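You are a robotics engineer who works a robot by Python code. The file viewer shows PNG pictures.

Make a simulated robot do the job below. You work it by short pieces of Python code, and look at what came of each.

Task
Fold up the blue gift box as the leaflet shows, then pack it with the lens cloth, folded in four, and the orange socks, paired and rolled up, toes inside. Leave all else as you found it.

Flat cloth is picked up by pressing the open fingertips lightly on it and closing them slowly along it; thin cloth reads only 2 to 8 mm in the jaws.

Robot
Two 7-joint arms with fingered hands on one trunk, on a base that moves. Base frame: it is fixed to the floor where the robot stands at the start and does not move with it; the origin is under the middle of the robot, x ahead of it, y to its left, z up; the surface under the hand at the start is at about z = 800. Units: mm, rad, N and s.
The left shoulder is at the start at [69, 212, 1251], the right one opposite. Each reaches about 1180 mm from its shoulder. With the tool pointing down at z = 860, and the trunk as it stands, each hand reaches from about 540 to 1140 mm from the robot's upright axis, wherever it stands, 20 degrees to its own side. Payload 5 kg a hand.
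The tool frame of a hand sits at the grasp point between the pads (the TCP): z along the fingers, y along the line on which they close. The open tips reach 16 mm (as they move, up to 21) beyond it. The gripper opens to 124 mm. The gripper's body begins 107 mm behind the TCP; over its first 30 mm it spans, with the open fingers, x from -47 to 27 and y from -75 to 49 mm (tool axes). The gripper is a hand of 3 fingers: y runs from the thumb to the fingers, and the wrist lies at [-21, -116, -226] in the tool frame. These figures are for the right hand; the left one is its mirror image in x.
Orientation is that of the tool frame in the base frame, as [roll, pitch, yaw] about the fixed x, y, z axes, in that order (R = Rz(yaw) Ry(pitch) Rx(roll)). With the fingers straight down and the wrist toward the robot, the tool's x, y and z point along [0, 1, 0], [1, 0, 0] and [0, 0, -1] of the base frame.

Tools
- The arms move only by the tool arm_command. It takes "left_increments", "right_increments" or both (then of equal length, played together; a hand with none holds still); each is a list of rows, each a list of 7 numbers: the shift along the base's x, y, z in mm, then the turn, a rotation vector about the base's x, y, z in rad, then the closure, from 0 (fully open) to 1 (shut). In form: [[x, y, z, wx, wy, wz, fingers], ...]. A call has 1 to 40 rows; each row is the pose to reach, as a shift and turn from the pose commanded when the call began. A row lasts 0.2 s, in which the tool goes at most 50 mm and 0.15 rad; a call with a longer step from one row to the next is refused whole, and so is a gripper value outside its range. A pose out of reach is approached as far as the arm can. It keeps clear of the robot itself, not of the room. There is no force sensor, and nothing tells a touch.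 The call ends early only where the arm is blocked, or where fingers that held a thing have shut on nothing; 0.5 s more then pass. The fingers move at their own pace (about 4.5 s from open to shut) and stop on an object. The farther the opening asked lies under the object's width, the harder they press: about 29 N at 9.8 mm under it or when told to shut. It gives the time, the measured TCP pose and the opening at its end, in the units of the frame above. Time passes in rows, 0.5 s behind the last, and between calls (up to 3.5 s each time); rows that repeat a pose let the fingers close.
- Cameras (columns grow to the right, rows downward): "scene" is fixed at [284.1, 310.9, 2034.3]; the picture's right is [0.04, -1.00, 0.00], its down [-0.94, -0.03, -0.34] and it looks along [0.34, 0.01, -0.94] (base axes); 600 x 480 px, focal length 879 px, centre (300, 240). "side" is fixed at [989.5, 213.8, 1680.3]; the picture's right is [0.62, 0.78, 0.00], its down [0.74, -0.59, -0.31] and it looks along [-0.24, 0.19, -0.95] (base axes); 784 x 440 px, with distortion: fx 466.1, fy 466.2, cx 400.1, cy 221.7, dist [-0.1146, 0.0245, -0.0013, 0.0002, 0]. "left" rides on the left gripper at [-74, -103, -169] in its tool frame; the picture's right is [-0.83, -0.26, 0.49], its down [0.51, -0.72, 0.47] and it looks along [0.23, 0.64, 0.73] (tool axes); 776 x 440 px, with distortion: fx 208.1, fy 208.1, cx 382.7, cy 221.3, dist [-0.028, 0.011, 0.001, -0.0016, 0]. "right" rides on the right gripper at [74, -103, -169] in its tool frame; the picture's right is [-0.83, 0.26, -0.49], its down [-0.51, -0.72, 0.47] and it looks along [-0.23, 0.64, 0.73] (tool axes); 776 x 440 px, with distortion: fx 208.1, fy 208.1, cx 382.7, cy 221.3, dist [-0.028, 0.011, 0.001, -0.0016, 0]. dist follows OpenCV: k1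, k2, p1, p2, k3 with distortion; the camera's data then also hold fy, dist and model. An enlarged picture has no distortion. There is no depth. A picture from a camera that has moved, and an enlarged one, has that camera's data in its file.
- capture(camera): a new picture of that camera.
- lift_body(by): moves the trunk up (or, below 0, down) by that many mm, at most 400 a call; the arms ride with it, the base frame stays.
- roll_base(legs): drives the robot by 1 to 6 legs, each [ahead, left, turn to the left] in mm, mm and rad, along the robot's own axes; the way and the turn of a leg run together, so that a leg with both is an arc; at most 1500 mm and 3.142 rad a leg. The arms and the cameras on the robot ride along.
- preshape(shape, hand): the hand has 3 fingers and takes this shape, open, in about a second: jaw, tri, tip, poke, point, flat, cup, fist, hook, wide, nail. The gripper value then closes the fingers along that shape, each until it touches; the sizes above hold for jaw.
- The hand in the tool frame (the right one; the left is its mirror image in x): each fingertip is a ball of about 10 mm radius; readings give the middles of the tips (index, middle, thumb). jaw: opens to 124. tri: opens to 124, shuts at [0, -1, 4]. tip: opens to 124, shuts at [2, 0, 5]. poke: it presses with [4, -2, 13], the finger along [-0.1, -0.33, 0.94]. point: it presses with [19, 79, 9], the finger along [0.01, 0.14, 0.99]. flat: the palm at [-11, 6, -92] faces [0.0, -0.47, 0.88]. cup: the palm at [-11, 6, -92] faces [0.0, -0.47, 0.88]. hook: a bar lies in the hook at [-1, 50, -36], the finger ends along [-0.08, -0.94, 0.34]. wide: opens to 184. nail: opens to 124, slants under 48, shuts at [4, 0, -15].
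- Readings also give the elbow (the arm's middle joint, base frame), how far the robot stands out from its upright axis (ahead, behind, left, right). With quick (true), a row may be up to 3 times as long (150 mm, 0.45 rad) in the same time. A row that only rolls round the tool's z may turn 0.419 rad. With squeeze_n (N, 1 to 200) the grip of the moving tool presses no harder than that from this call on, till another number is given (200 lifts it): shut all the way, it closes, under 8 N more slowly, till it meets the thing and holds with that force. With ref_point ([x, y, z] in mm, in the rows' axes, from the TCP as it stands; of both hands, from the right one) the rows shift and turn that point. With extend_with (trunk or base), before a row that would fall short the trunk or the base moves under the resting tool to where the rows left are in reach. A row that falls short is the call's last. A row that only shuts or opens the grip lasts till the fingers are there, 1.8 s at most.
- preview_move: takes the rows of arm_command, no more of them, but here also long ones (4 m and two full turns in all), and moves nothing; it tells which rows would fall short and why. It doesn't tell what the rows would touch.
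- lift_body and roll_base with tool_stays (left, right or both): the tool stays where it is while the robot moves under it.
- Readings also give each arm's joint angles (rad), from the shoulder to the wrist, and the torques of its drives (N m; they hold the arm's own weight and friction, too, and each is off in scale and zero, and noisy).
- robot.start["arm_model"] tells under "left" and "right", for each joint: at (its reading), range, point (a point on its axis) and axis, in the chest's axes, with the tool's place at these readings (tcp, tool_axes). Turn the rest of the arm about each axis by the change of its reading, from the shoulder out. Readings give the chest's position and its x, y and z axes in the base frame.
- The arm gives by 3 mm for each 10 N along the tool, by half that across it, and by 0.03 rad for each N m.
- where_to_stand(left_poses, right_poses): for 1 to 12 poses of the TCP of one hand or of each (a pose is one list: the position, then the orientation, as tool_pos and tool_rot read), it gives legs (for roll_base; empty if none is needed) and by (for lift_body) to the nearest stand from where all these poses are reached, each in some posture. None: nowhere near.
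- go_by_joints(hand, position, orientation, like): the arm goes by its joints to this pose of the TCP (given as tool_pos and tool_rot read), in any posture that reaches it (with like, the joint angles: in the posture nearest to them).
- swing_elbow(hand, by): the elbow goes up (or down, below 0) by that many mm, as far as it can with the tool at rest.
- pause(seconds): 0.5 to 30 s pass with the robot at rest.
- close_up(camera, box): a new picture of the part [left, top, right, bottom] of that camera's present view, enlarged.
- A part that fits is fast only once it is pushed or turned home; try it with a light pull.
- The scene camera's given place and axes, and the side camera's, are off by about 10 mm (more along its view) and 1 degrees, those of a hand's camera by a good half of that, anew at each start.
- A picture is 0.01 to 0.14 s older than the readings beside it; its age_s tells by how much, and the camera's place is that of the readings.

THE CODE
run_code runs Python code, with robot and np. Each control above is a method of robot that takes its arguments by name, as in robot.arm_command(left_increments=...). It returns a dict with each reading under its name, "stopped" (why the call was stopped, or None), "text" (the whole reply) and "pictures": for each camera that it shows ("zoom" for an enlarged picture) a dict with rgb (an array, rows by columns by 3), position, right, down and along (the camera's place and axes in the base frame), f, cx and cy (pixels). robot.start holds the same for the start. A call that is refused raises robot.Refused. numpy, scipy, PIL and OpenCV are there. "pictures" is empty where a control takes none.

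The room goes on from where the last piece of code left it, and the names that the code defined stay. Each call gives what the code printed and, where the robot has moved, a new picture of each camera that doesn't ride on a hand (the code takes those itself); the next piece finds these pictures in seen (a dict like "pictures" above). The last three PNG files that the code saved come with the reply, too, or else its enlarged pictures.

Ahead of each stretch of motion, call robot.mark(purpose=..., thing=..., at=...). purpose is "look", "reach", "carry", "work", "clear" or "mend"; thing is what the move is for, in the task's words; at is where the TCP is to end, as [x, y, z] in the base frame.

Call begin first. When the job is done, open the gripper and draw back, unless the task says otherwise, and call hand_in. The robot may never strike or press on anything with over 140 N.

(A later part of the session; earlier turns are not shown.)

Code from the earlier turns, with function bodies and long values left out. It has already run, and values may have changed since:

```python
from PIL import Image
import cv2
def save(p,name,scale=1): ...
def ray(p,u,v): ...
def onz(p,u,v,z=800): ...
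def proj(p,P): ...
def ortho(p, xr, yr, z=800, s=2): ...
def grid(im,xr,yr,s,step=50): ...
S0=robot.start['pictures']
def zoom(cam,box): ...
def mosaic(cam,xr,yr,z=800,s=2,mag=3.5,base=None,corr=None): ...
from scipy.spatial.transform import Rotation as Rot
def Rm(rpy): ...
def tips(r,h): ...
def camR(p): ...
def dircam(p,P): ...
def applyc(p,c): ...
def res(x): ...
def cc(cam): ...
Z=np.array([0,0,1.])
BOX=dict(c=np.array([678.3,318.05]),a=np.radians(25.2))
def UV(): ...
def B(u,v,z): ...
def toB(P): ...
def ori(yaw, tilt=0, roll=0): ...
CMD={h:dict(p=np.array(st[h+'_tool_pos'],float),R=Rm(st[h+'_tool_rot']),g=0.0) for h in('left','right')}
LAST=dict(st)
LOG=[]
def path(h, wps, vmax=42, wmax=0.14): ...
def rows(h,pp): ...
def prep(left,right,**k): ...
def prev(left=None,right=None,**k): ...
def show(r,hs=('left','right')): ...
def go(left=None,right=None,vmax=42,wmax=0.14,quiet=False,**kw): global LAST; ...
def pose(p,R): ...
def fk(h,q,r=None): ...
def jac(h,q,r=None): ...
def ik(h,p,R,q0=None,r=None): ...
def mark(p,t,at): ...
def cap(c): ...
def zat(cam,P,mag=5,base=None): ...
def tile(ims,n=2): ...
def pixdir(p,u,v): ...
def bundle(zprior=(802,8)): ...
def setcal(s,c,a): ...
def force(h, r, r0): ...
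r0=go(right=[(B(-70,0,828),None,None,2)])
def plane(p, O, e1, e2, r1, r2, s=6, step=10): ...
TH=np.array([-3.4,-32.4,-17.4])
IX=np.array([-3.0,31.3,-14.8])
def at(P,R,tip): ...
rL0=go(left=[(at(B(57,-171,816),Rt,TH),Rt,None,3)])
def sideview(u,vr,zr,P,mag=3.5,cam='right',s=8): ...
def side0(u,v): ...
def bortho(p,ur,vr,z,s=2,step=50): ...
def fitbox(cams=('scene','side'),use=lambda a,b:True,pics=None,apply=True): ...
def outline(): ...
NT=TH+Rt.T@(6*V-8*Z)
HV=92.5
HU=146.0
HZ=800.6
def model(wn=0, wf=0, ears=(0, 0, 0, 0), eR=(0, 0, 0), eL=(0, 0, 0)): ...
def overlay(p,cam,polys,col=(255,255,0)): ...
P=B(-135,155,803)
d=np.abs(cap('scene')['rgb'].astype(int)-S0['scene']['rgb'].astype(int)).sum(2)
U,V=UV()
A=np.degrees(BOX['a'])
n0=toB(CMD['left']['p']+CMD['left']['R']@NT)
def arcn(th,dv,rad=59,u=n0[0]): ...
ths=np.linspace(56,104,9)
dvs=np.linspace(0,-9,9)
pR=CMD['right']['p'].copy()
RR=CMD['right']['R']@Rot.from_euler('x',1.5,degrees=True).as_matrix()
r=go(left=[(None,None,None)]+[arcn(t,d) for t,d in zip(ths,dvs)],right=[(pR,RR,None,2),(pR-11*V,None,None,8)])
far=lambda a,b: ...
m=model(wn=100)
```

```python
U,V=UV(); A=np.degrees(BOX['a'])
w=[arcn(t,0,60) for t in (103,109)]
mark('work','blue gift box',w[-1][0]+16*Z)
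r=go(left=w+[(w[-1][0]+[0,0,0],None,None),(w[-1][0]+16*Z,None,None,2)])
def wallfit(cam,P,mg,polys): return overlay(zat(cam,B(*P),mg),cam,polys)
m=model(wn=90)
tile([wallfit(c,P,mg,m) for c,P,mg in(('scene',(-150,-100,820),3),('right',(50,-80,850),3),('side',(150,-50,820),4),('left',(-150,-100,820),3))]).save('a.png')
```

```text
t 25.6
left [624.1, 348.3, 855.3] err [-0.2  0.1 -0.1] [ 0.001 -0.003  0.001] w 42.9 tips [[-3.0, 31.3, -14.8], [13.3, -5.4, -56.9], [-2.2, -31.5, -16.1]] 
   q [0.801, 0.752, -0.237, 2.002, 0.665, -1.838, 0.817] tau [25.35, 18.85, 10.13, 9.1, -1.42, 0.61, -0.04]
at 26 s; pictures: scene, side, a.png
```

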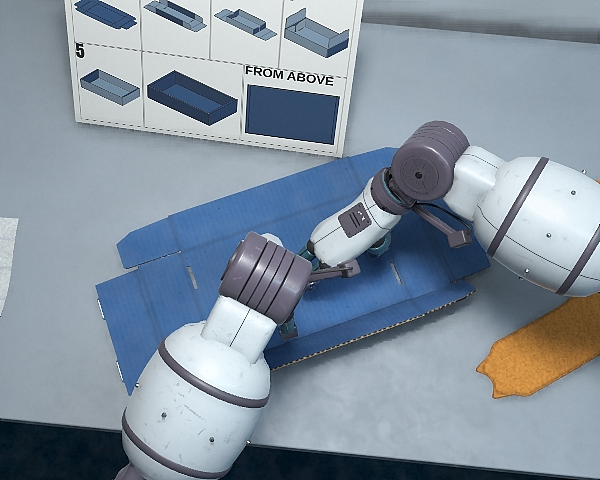

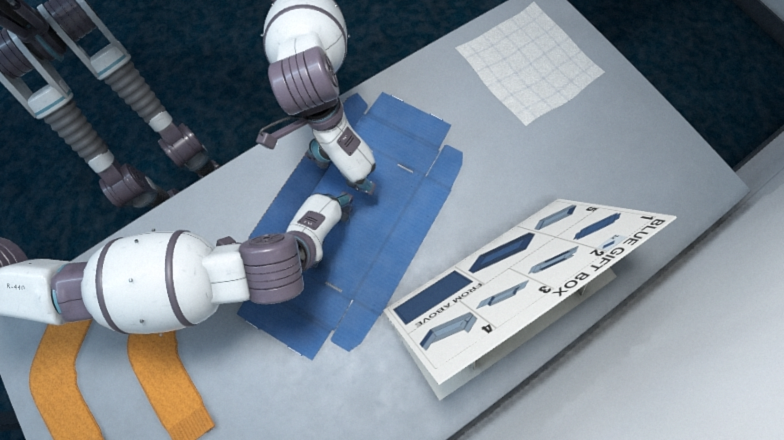

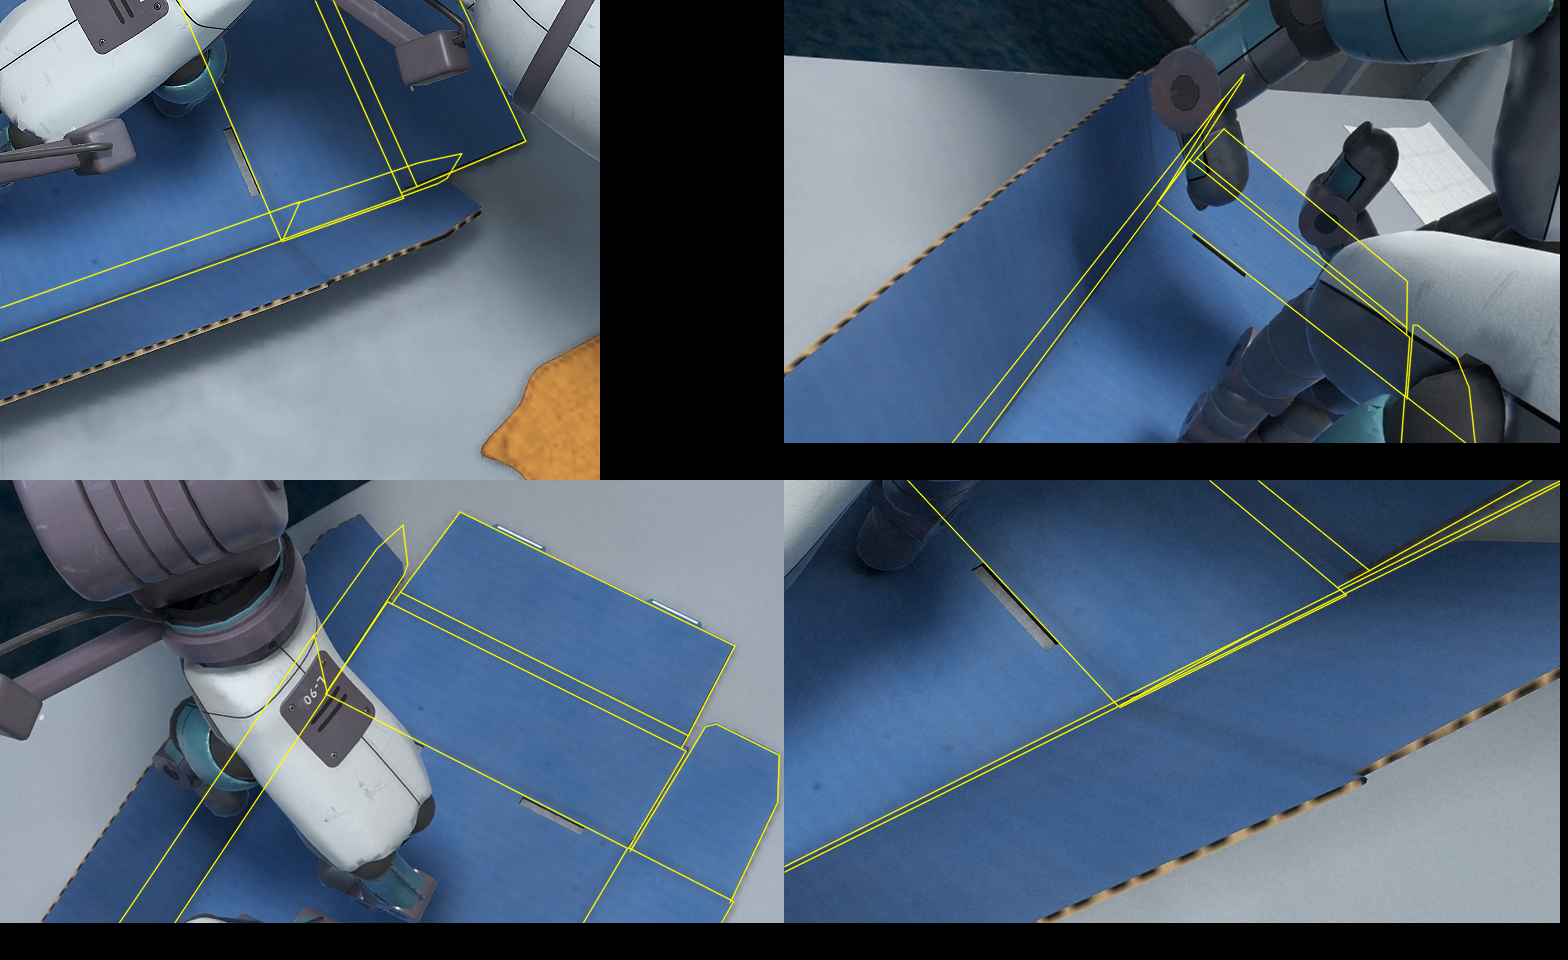

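```python
m=model(wn=51); save(dict(rgb=wallfit('left',(-150,-100,820),3,m)),'a.png')
def pushn(th,R,r_=48,off=13.0,u=48):
    t=np.radians(th); return (at(B(u,-HV-r_*np.cos(t)-off*np.sin(t),HZ+r_*np.sin(t)-off*np.cos(t)),R,TH),R,None)
R0=ori(A,0); R1_=ori(A,-8)
w=[(at(B(48,-125,884),R1_,TH),R1_,None),(at(B(48,-150,865),R0,TH),R0,None),(at(B(48,-151,836),R0,TH),R0,None)]+[pushn(t,R0) for t in np.linspace(52,147,11)]
mark('work','blue gift box',w[-1][0])
r=go(left=w); print(toB(tips(r,'left'))[[0,2]]); show(r,['right'])
fitbox(use=far)
m=model(wn=145)
tile([wallfit(c,P,mg,m) for c,P,mg in(('scene',(-150,-100,820),3),('right',(50,-60,830),3),('side',(150,-50,820),4),('left',(-150,-60,820),3))]).save('b.png')
```

```text
t 29.0
left [641.0, 356.2, 824.7] err [-4.5 -2.1  4.5] [-0.002 -0.    -0.   ] w 44.4 tips [[-3.0, 31.3, -14.8], [13.3, -5.4, -56.9], [-3.0, -34.2, -17.3]] 
   q [0.627, 0.784, -0.253, 2.11, 0.354, -1.531, 0.883] tau [22.21, 21.91, 12.58, 3.82, -4.18, 2.49, 0.19]
[[ 48.152  -0.55  839.487]
 [ 48.177 -66.049 842.026]]
right [699.7, 249.7, 815.1] err [ 1.4  1.6 15.6] [ 0.027 -0.    -0.007] w 83.5 tips [[6.2, 51.7, 4.2], [-15.5, 52.4, 4.0], [-2.4, -55.1, 2.9]] 
   q [1.63, 0.065, -1.389, 1.124, 1.707, -1.185, -1.098] tau [25.43, -4.01, 0.19, 4.74, -0.5, -3.02, 0.1]
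348 pts; du,dv [ 0.084 -0.153] da deg -0.08905744001744936 grow 0.008458980152253935 mad 0.846577295779846
at 29 s; pictures: scene, side, a.png, b.png
```

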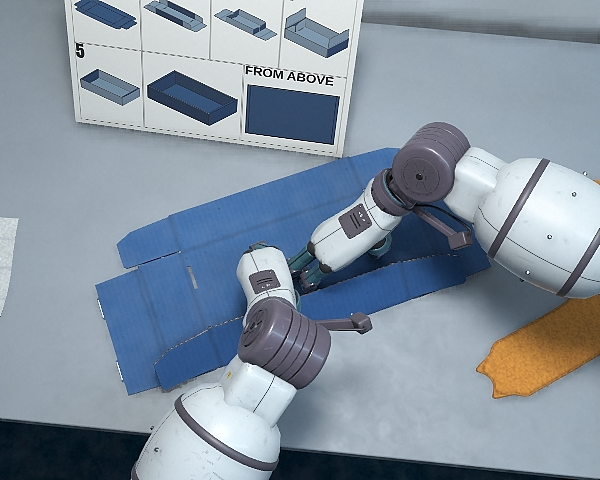

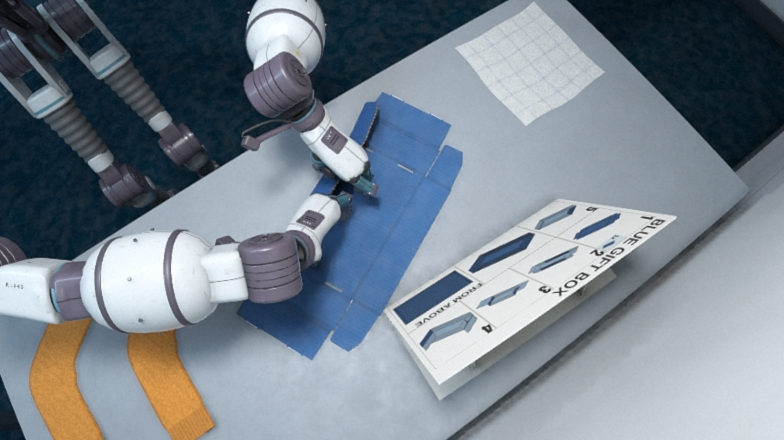

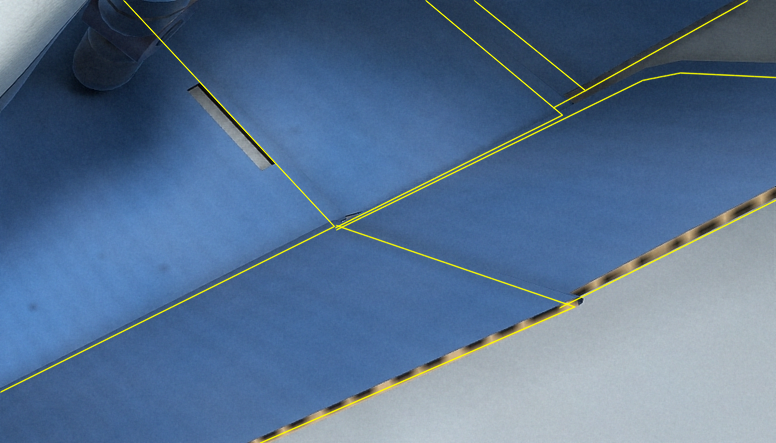

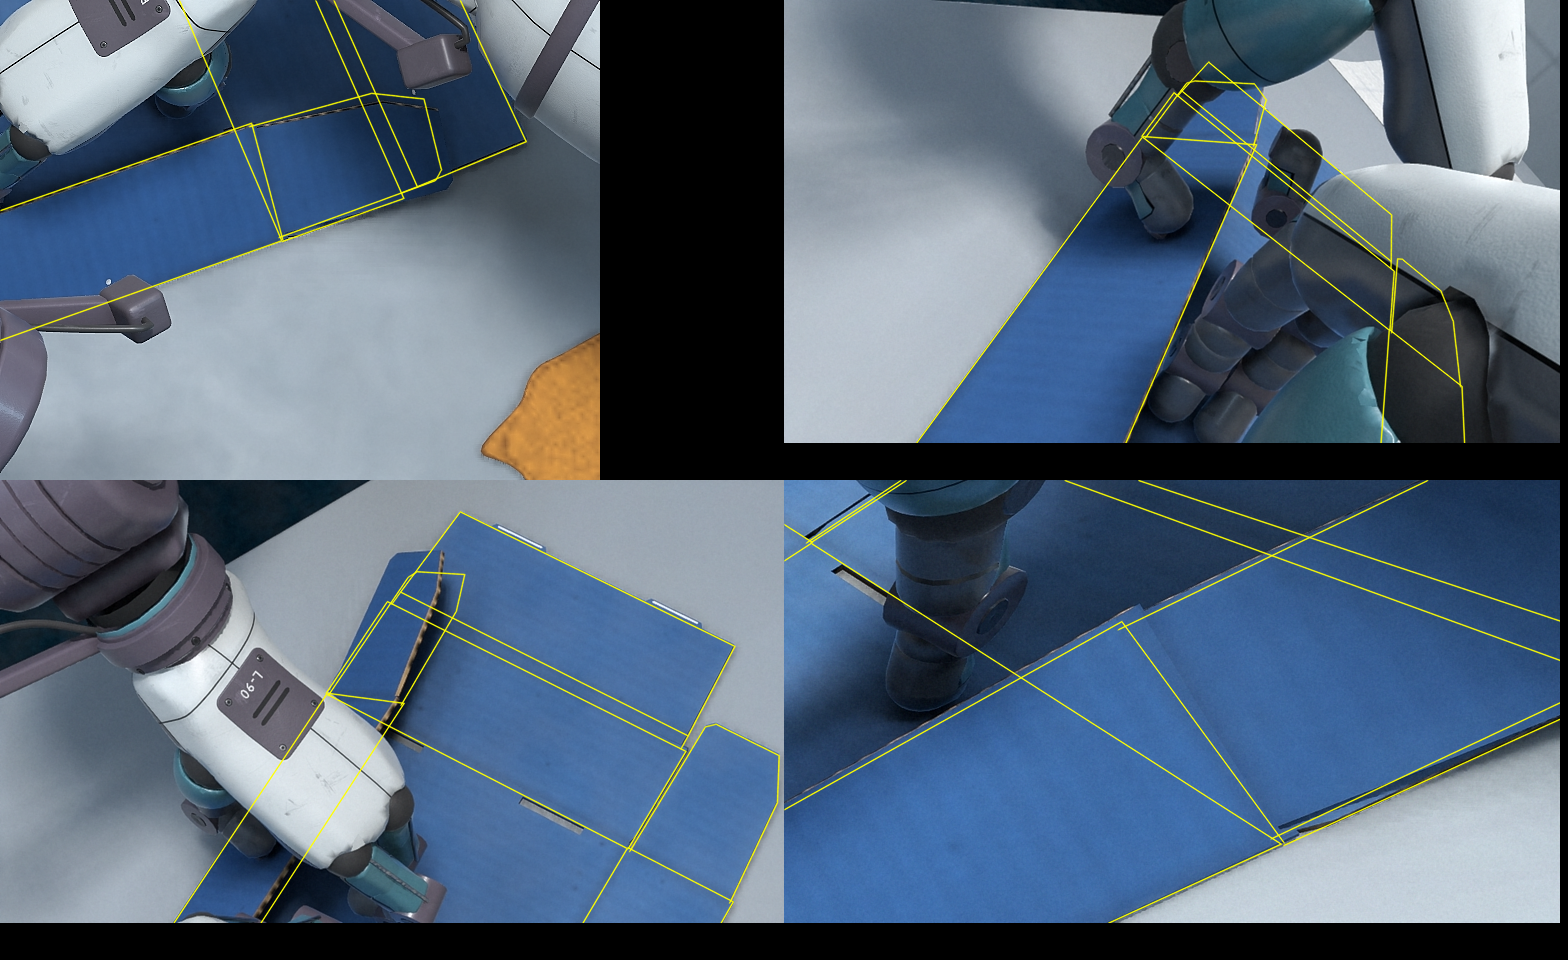

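```python
w=[pushn(t,R0) for t in (135,120,105,90,76)]
mark('clear','blue gift box',w[-1][0])
r=go(left=w); print(toB(tips(r,'left'))[[0,2]]); show(r,['right'])
m=model(wn=85)
tile([wallfit(c,P,mg,m) for c,P,mg in(('scene',(-150,-100,820),3),('right',(50,-80,850),3),('side',(150,-50,820),4),('left',(-150,-90,820),3))]).save('b.png')
```

```text
t 30.4
left [592.2, 337.1, 826.5] err [ 0.1  0.2 -0.1] [ 0.    -0.006  0.002] w 42.3 tips [[-3.0, 31.3, -14.8], [13.3, -5.4, -56.9], [-1.9, -31.6, -17.3]] 
   q [0.527, 0.806, -0.239, 2.239, 0.321, -1.566, 0.949] tau [18.84, 20.71, 10.65, 9.43, -1.9, 0.78, -0.01]
[[  48.753  -52.959  841.481]
 [  49.653 -115.875  843.627]]
right [700.1, 250.0, 815.1] err [ 1.8  1.9 15.6] [ 0.024  0.002 -0.003] w 83.8 tips [[6.2, 51.7, 4.2], [-15.5, 52.4, 4.0], [-2.4, -55.1, 2.9]] 
   q [1.63, 0.063, -1.391, 1.122, 1.709, -1.189, -1.1] tau [24.7, -3.76, -0.42, 3.08, -1.25, -2.37, -0.12]
at 31 s; pictures: scene, side, b.png
```

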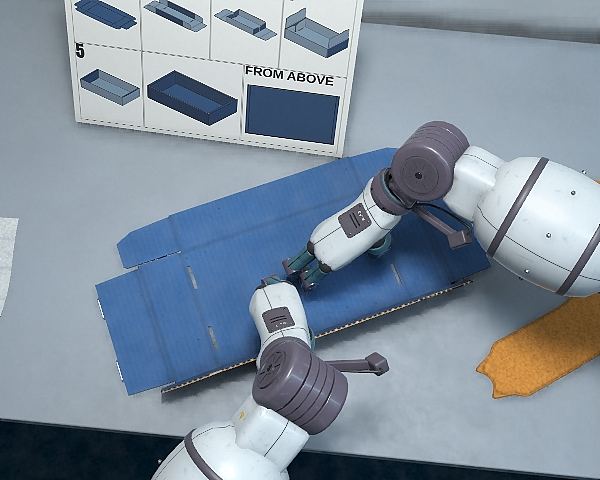

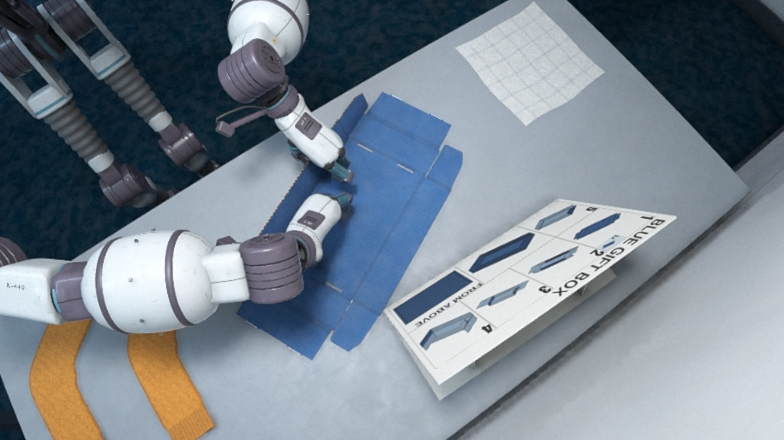

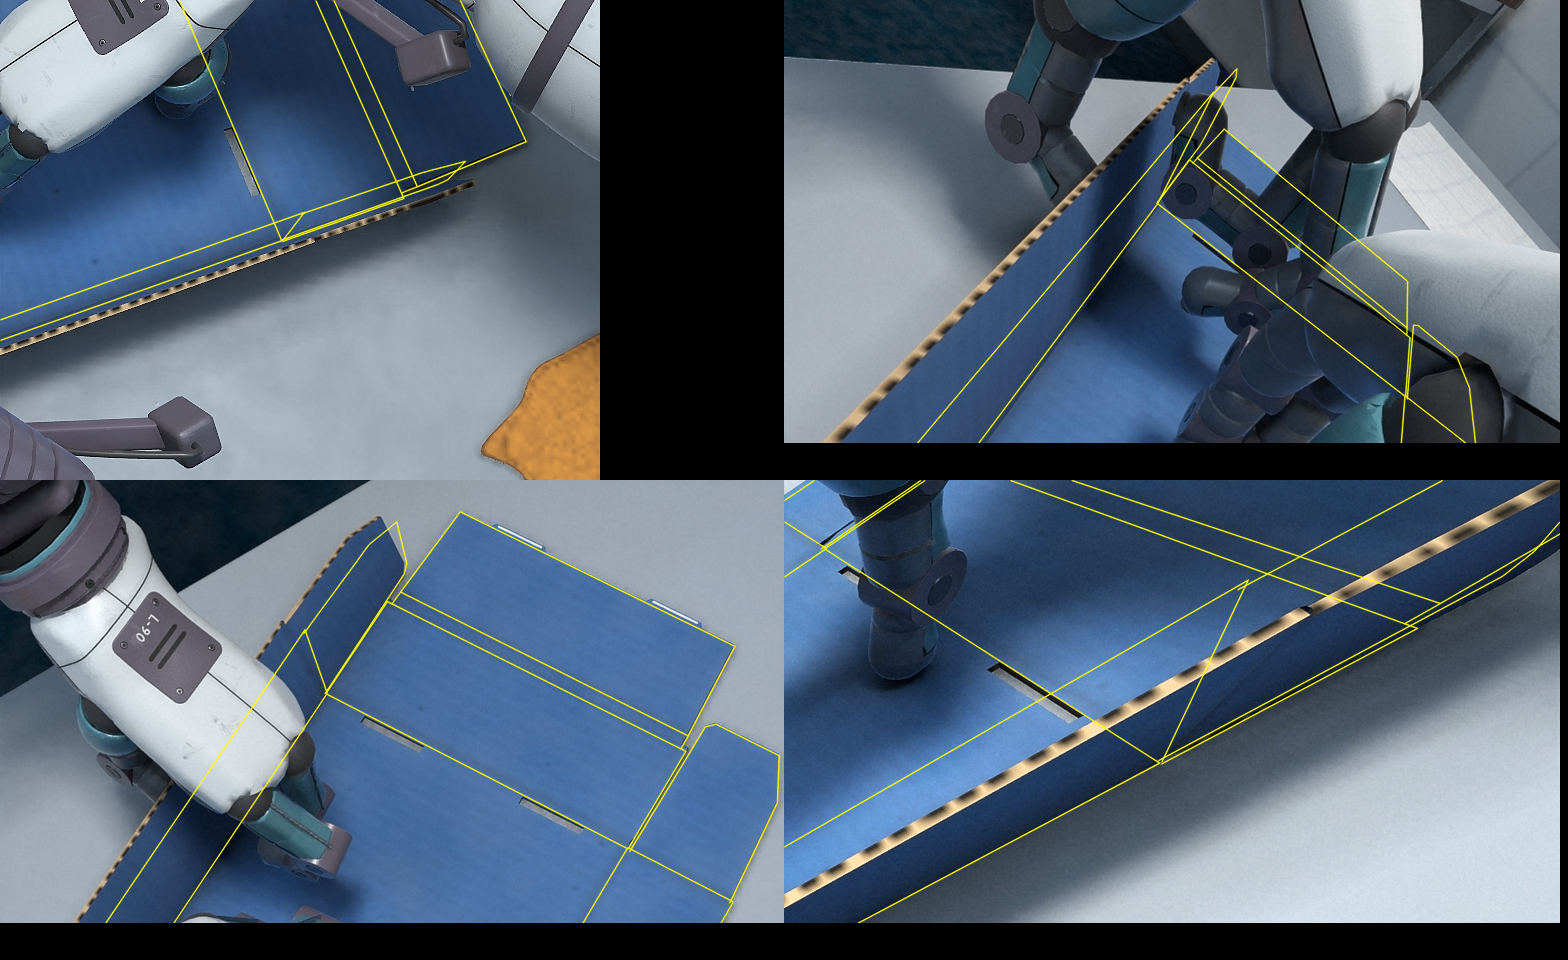

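```python
def wallang(sv,cams=('scene','side','left','right'),ur=(-140,140)):
    out={}
    for cam in cams:
        p=cc(cam)(cap(cam)); im=p['rgb'].astype(np.float32); tan=np.clip(im[...,0]-im[...,2],-15,60)
        ths=np.arange(5,175,.5); sc=[]
        for th in ths:
            t=np.radians(th); P=np.array([B(u,sv*(HV+62.5*np.cos(t)),HZ+62.5*np.sin(t)) for u in np.linspace(*ur,80)]); uv=proj(p,P).astype(np.float32)
            sc.append(cv2.remap(tan,uv[:,0][None],uv[:,1][None],cv2.INTER_LINEAR,borderValue=-15).mean())
        k=np.argmax(sc); out[cam]=(float(ths[k]),round(float(sc[k]),1))
    return out
print(wallang(-1))
w=[pushn(t,R0) for t in (66,57)]
mark('clear','blue gift box',w[-1][0])
r=go(left=w); print(wallang(-1))
```

```text
{'scene': (72.5, 12.7), 'side': (69.5, -9.8), 'left': (73.5, 32.3), 'right': (72.0, 23.2)}
t 31.3
left [579.9, 331.7, 815.9] err [-0.3 -0.4 -0.5] [ 0.001 -0.003  0.002] w 42.9 tips [[-3.0, 31.3, -14.8], [13.3, -5.4, -56.9], [-1.9, -31.8, -16.3]] 
   q [0.492, 0.805, -0.241, 2.257, 0.297, -1.555, 0.963] tau [16.94, 20.66, 9.7, 10.03, -2.0, 0.87, 0.06]
{'scene': (70.5, 12.5), 'side': (67.0, -10.2), 'left': (72.0, 29.6), 'right': (70.0, 22.6)}
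at 31 s; pictures: scene, side
```

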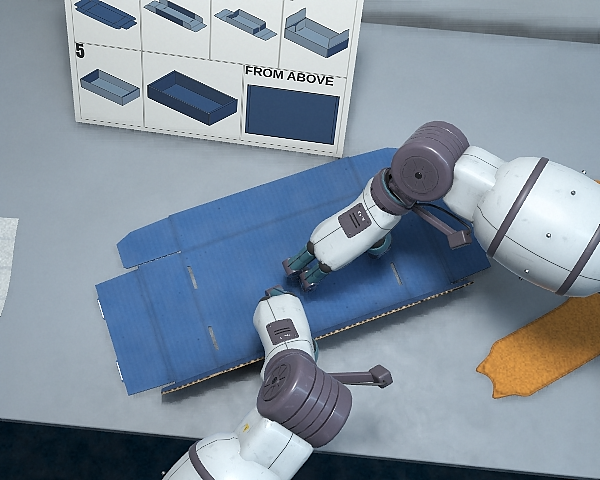

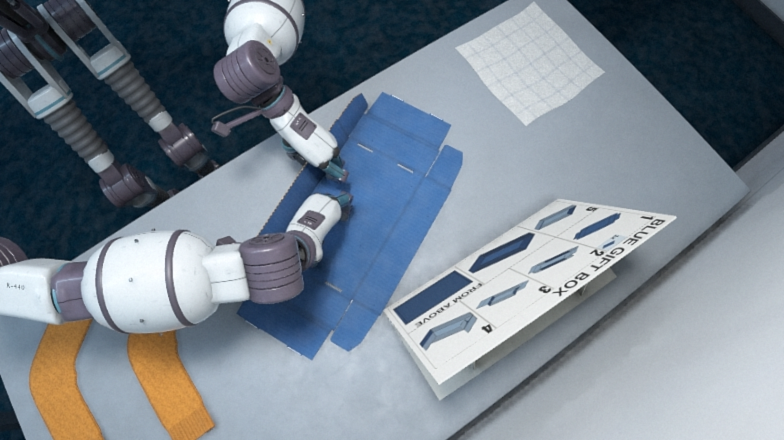

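```python
def tri(obs):
    Am=np.zeros((3,3)); b=np.zeros(3); rs=[]
    for p,u,v in obs:
        o,d=ray(p,u,v); Mx=np.eye(3)-np.outer(d,d); Am+=Mx; b+=Mx@o; rs.append((o,Mx))
    P=np.linalg.solve(Am,b); return P,[round(float(np.linalg.norm(Mx@(P-o))),1) for o,Mx in rs]
print(tri([(cc('side')(S0['side']),677,215),(cc('left')(S0['left']),259,101)]),onz(cc('scene')(S0['scene']),76,123,803),onz(cc('scene')(S0['scene']),342,157,803))
U,V=UV(); A=np.degrees(BOX['a']); Rf=ori(A,-14)
w=[(at(B(48,-137,862),R0,TH),R0,None),(at(B(48,-120,888),R0,TH),R0,None),(at(B(48,130,860),Rf,IX),Rf,None),(at(B(48,168,830),Rf,IX),Rf,None),(at(B(48,171,814),Rf,IX),Rf,None)]
prev(left=w)
```

```text
(array([1080.527,  658.12 , 1064.702]), [3.2, 3.2]) [928.966 673.648 803.   ] [886.241 253.725 803.   ]
10 rows: every row is in reach
left fingertips at the last pose, as now bent (base frame): [[831.0, 430.0, 814.0], [801.0, 435.0, 864.0], [773.0, 408.0, 830.0]]
at 31 s; pictures: scene, side
```

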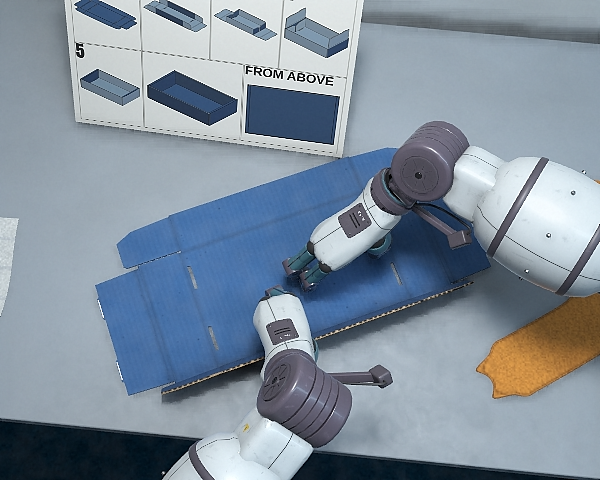

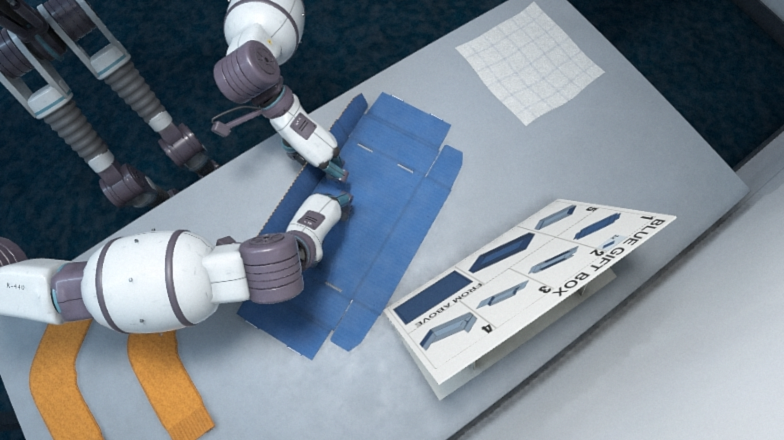

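```python
mark('reach','blue gift box',at(B(48,171,809),Rf,IX))
rL0=go(left=w+[(at(B(48,171,813),Rf,IX),Rf,None)]); print(toB(tips(rL0,'left'))[[0,2]])
for z in (810,807.5,805):
    r=go(left=[(at(B(48,171,z),Rf,IX),Rf,None)]); f=force('left',r,rL0); print('F',f,toB(tips(r,'left'))[0])
    if r['left_tool_pos'][2]-CMD['left']['p'][2]>1.2 or abs(r['left_fingertips'][0][2]-IX[2])>0.8: break
zc=z
tile([zat('left',B(48,160,808),6),zat('side',B(48,160,815),6),zat('scene',B(48,160,815),4),cap('right')]).save('b.png')
```

```text
t 33.9
left [797.8, 419.6, 807.1] err [ 0.3 -0.   0.9] [-0.    -0.004 -0.003] w 42.9 tips [[-3.0, 31.3, -14.8], [13.3, -5.4, -56.9], [-1.9, -31.8, -16.3]] 
   q [1.047, 0.653, -0.351, 1.484, 0.543, -1.531, 0.585] tau [33.82, 17.84, 10.93, 10.93, -1.35, 0.97, 0.02]
[[ 47.798 171.265 814.022]
 [ 49.099 110.343 830.512]]
t 34.4
left [797.4, 419.4, 803.6] err [-0.1 -0.2  0.4] [-0.    -0.004 -0.003] w 42.9 tips [[-3.0, 31.3, -14.8], [13.3, -5.4, -56.9], [-1.9, -31.8, -16.3]] 
   q [1.042, 0.653, -0.351, 1.484, 0.541, -1.525, 0.585] tau [33.72, 17.12, 10.02, 11.4, -1.36, 0.8, 0.04]
F [ 0.655  0.228 -0.19 ] [ 47.763 170.819 810.522]
t 34.8
left [797.5, 419.6, 803.1] err [ 0.  -0.   2.4] [-0.    -0.007 -0.003] w 42.9 tips [[-3.1, 30.2, -14.8], [13.3, -5.4, -56.9], [-1.9, -31.8, -16.3]] 
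   q [1.04, 0.653, -0.349, 1.484, 0.539, -1.522, 0.585] tau [30.95, 16.67, 8.65, 9.58, -1.3, 0.3, -0.08]
F [ 1.72  -0.093  3.606] [ 47.822 169.897 810.386]
at 35 s; pictures: scene, side, b.png
```

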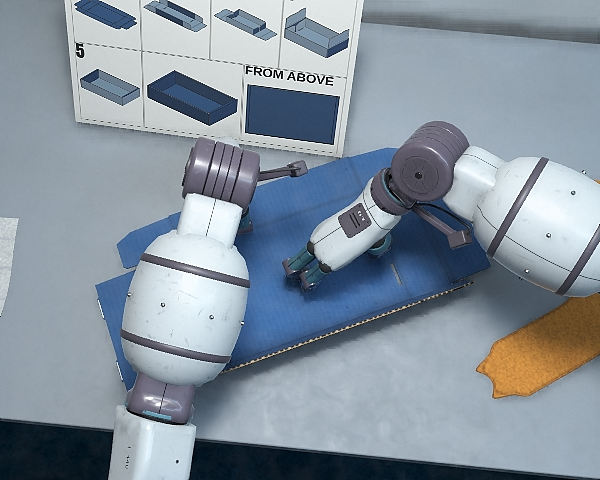

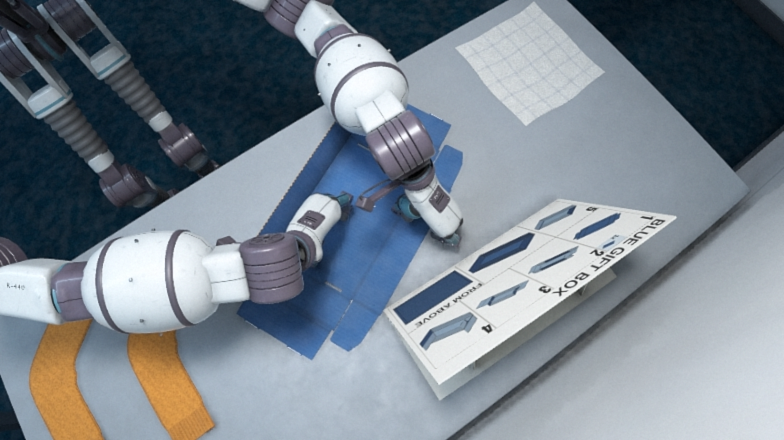

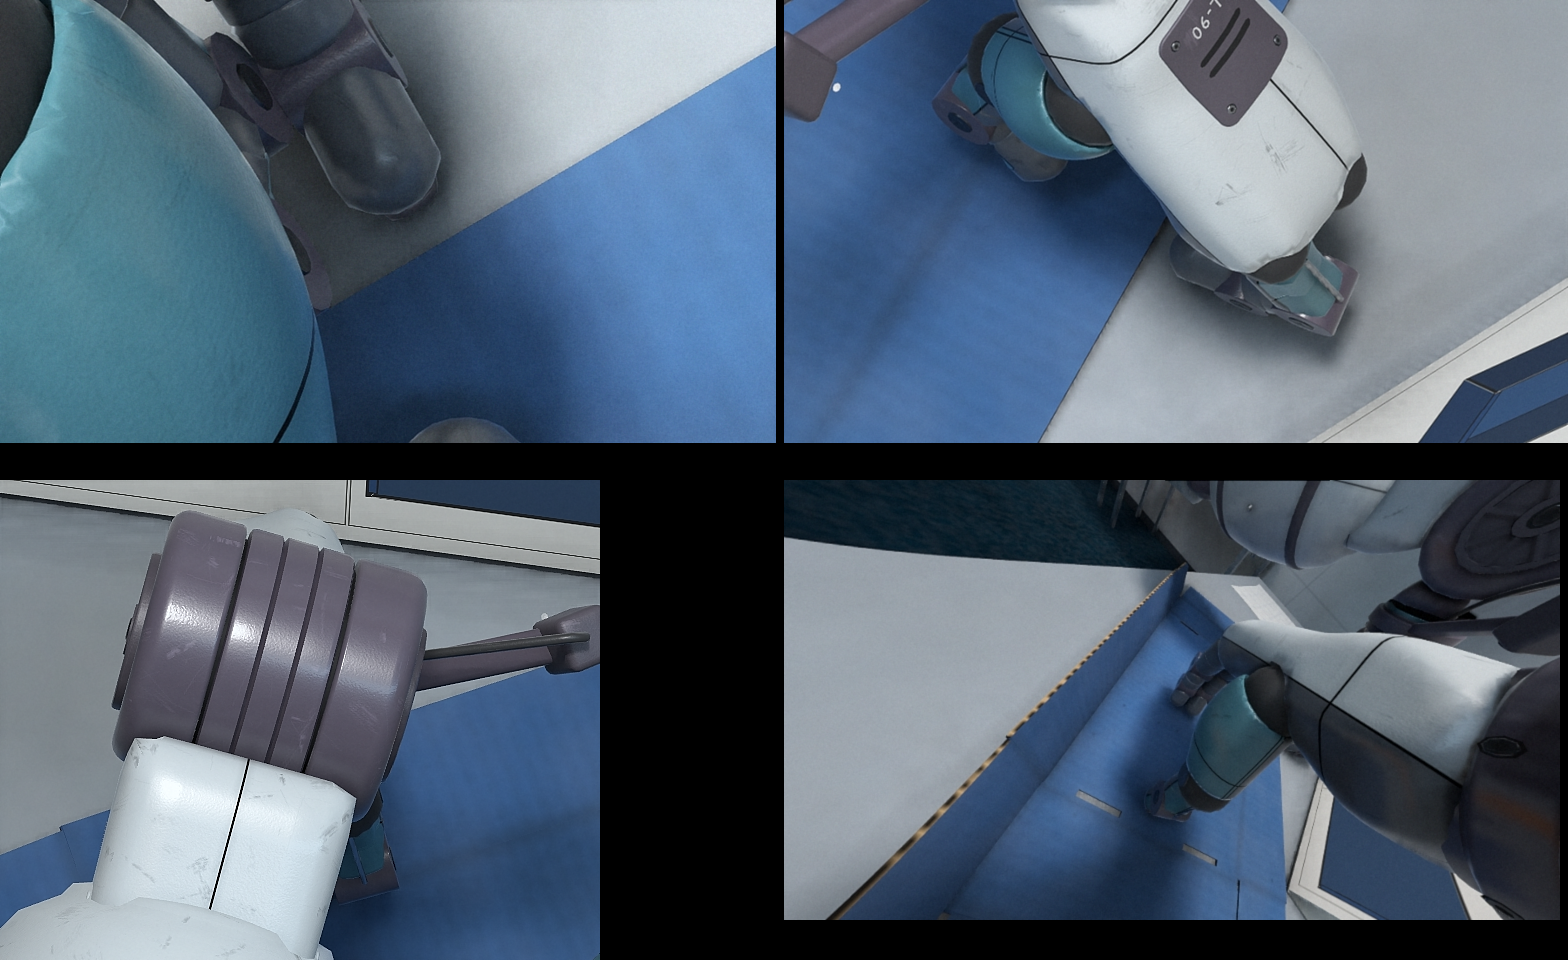

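```python
mark('work','blue gift box',at(B(48,154.5,820),Rf,IX))
r=go(left=[(at(B(48,163,808),Rf,IX),Rf,None,2),(at(B(48,155,808),Rf,IX),Rf,None,3),(at(B(48,154.5,820),Rf,IX),Rf,None,4)])
print(force('left',r,rL0),toB(tips(r,'left'))[0])
tile([zat('left',B(48,158,812),6),zat('side',B(48,160,815),6),zat('side',B(-146,155,805),6),zat('side',B(146,155,805),6)]).save('b.png')
```

```text
t 37.1
left [783.5, 415.3, 812.6] err [ 1.3  1.9 -0.6] [-0.    -0.004  0.001] w 46.4 tips [[-3.5, 33.8, -14.3], [13.3, -5.4, -56.9], [-1.9, -31.8, -16.3]] 
   q [1.019, 0.667, -0.339, 1.541, 0.546, -1.557, 0.607] tau [32.57, 15.0, 8.82, 12.94, 0.44, -0.46, -0.06]
[ 7.924  5.469 -2.387] [ 48.819 158.718 818.441]
at 37 s; pictures: scene, side, b.png
```

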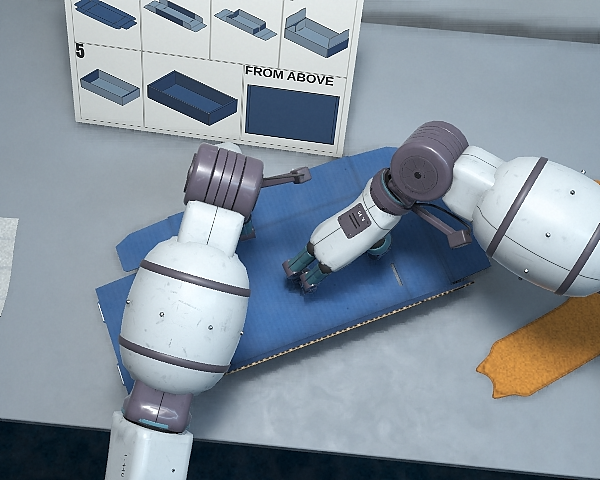

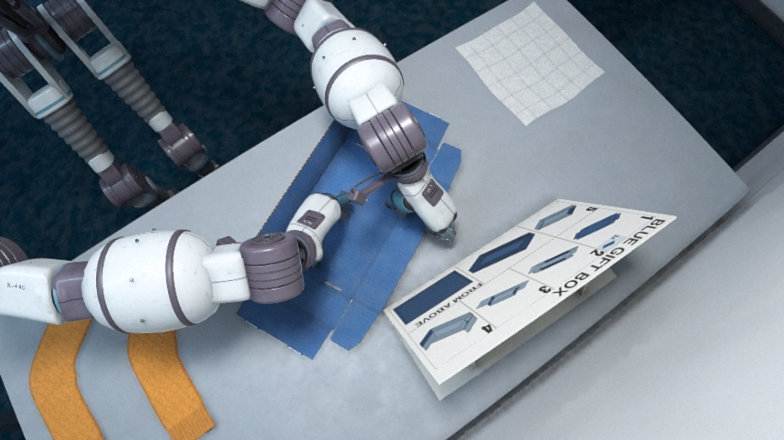

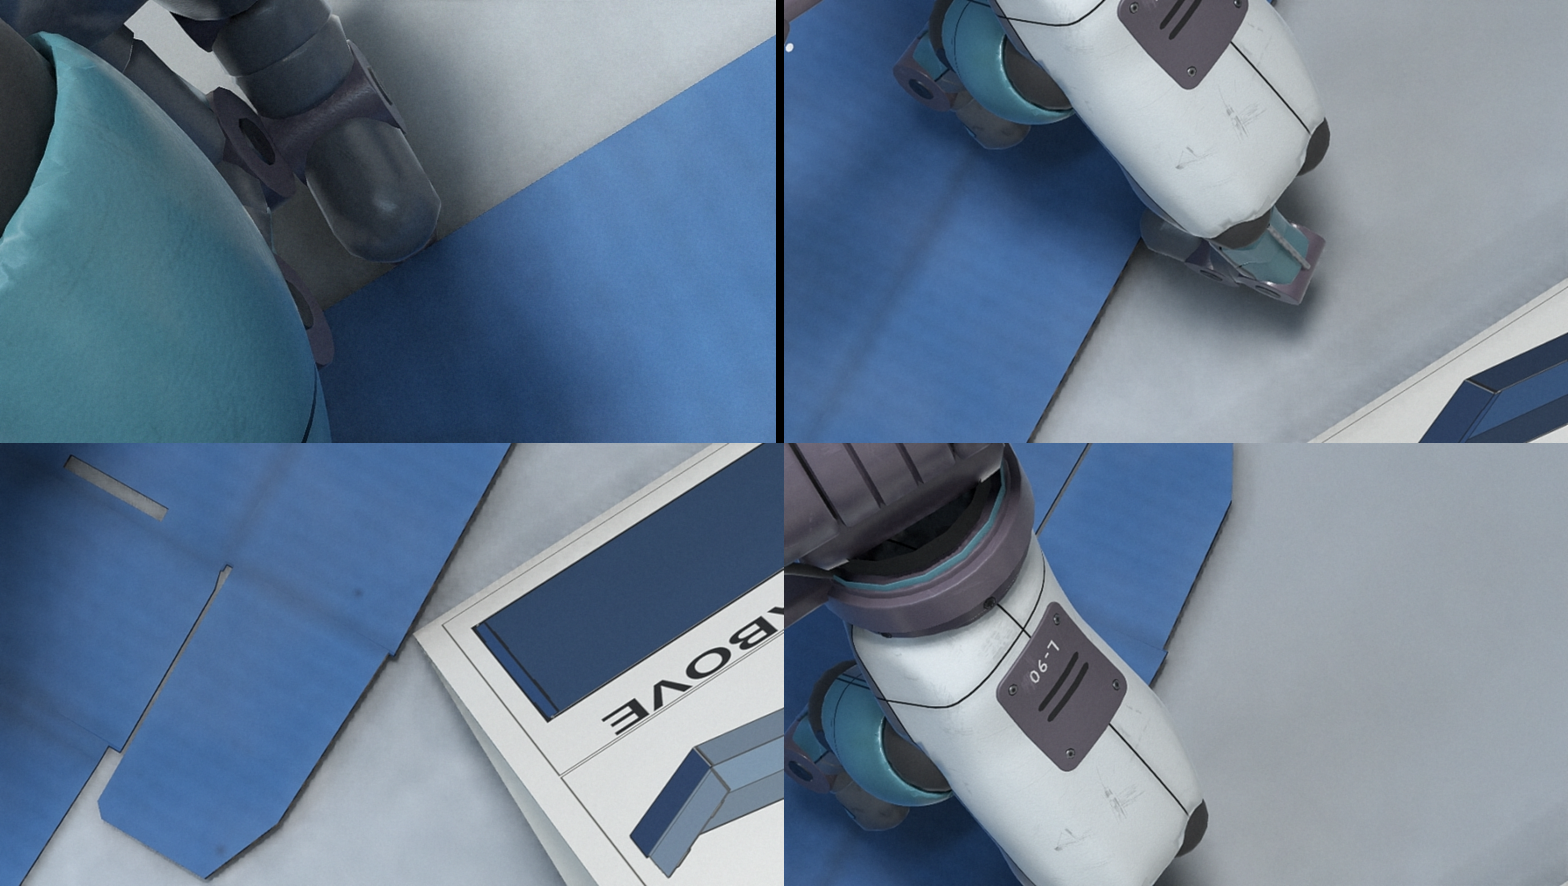

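```python
ends=lambda a,b:min(abs(a[1]),abs(b[1]))<92
fitbox(use=ends); fitbox(use=ends); U,V=UV(); A=np.degrees(BOX['a']); print(BOX,A,toB(tips(LAST,'left'))[0])
NI=IX+Rf.T@(-5.5*V-8*Z); n0=toB(CMD['left']['p']+CMD['left']['R']@NI); print(n0)
def arcf(th,rad=59,u=n0[0]):
    t=np.radians(th); R=ori(A,np.interp(th,[10,62],[-14,0]))
    return (at(B(u,HV+rad*np.cos(t),800.3+rad*np.sin(t)),R,NI),R,None)
mark('work','blue gift box',arcf(64)[0])
r=go(left=[arcf(t) for t in (17,24,32,40,48,56,64)]); print(wallang(1))
```

```text
95 pts; du,dv [ 0.253 -3.614] da deg 0.7369972206731147 grow -0.01257922469922351 mad 0.7363814709242746
92 pts; du,dv [-0.103 -0.039] da deg 0.01536459704009085 grow -0.023342677253794436 mad 0.6492125951597307
{'c': array([686.168, 319.636]), 'a': np.float64(0.39808588280194157)} 22.808640968290774 [ 46.534 162.995 818.441]
[ 45.77  153.266 812.   ]
t 39.6
left [750.9, 400.0, 847.1] err [ 0.3  0.3 -0.5] [-0.002 -0.001 -0.002] w 42.3 tips [[-3.9, 31.1, -14.4], [13.3, -5.4, -56.9], [-1.9, -31.8, -16.3]] 
   q [0.866, 0.738, -0.304, 1.831, 0.405, -1.478, 0.757] tau [28.19, 19.04, 11.3, 10.26, -1.68, 1.18, 0.08]
{'scene': (135.0, -11.7), 'side': (142.0, -13.6), 'left': (127.5, -10.8), 'right': (13.5, -8.7)}
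at 40 s; pictures: scene, side
```

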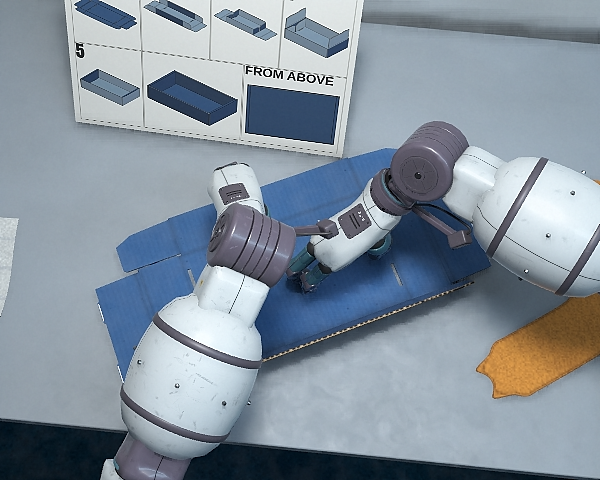

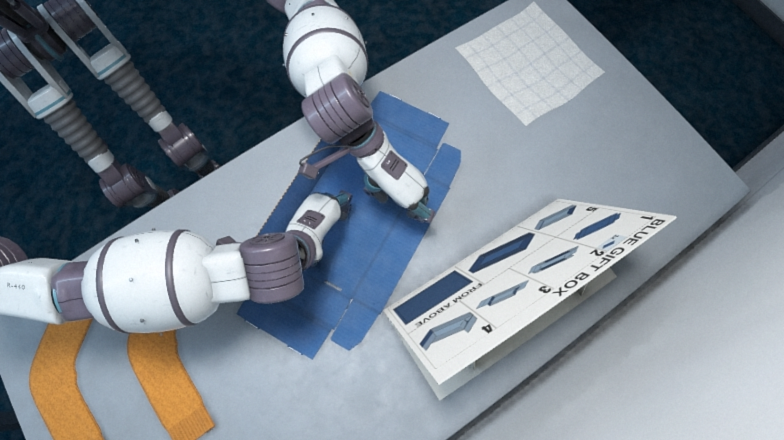

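```python
fitbox(use=ends); m=model(wn=70,wf=0)
tile([zat('side',B(-146,155,805),6),zat('side',B(170,155,805),6),wallfit('scene',(190,120,805),6,m),wallfit('left',(-190,120,805),5,m),wallfit('right',(-150,130,805),5,m),zat('scene',B(200,120,805),6)]).save('b.png')
print(LOG[-2]['text'])
```

```text
121 pts; du,dv [0.177 0.592] da deg -0.08916293916003282 grow -0.006928922066181353 mad 0.5447442627422617
clock: 37.1
left_tool_pos: [783.5, 415.3, 812.6]
left_tool_rot: [-2.901, 0.002, 1.957]
left_width: 46.4
left_shape: nail
left_fingertips: [[-3.5, 33.8, -14.3], [13.3, -5.4, -56.9], [-1.9, -31.8, -16.3]]
left_joint angles: [1.019, 0.667, -0.339, 1.541, 0.546, -1.557, 0.607]
left_joint torques: [32.57, 15.0, 8.82, 12.94, 0.44, -0.46, -0.06]
left_elbow: [302.0, 497.9, 945.0]
right_tool_pos: [698.9, 249.9, 815.2]
right_tool_rot: [-3.138, 0.006, -2.698]
right_width: 83.8
right_shape: jaw
right_fingertips: [[7.6, 51.9, 5.1], [-14.9, 51.7, 4.0], [-2.2, -54.3, 2.7]]
right_joint angles: [1.63, 0.063, -1.389, 1.122, 1.712, -1.196, -1.103]
right_joint torques: [25.82, -2.63, 0.31, 1.24, -2.0, -1.11, -0.26]
right_elbow: [514.1, -206.0, 1071.7]
left joints allow a turn about the tool's z of: [2.269, -0.873]
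trunk travel left (down, up): [-445.0, 119.0]
robot x, y, heading: [-0.1, -1.5, 0.002]
stands out: [870.0, 260.0, 590.0, 290.0]
chest position: [49.5, -0.4, 1260.1]
chest axes: [[0.8981, 0.0003, -0.4398], [-0.0001, 1.0, 0.0005], [0.4398, -0.0004, 0.8981]]
at 40 s; pictures: b.png
```

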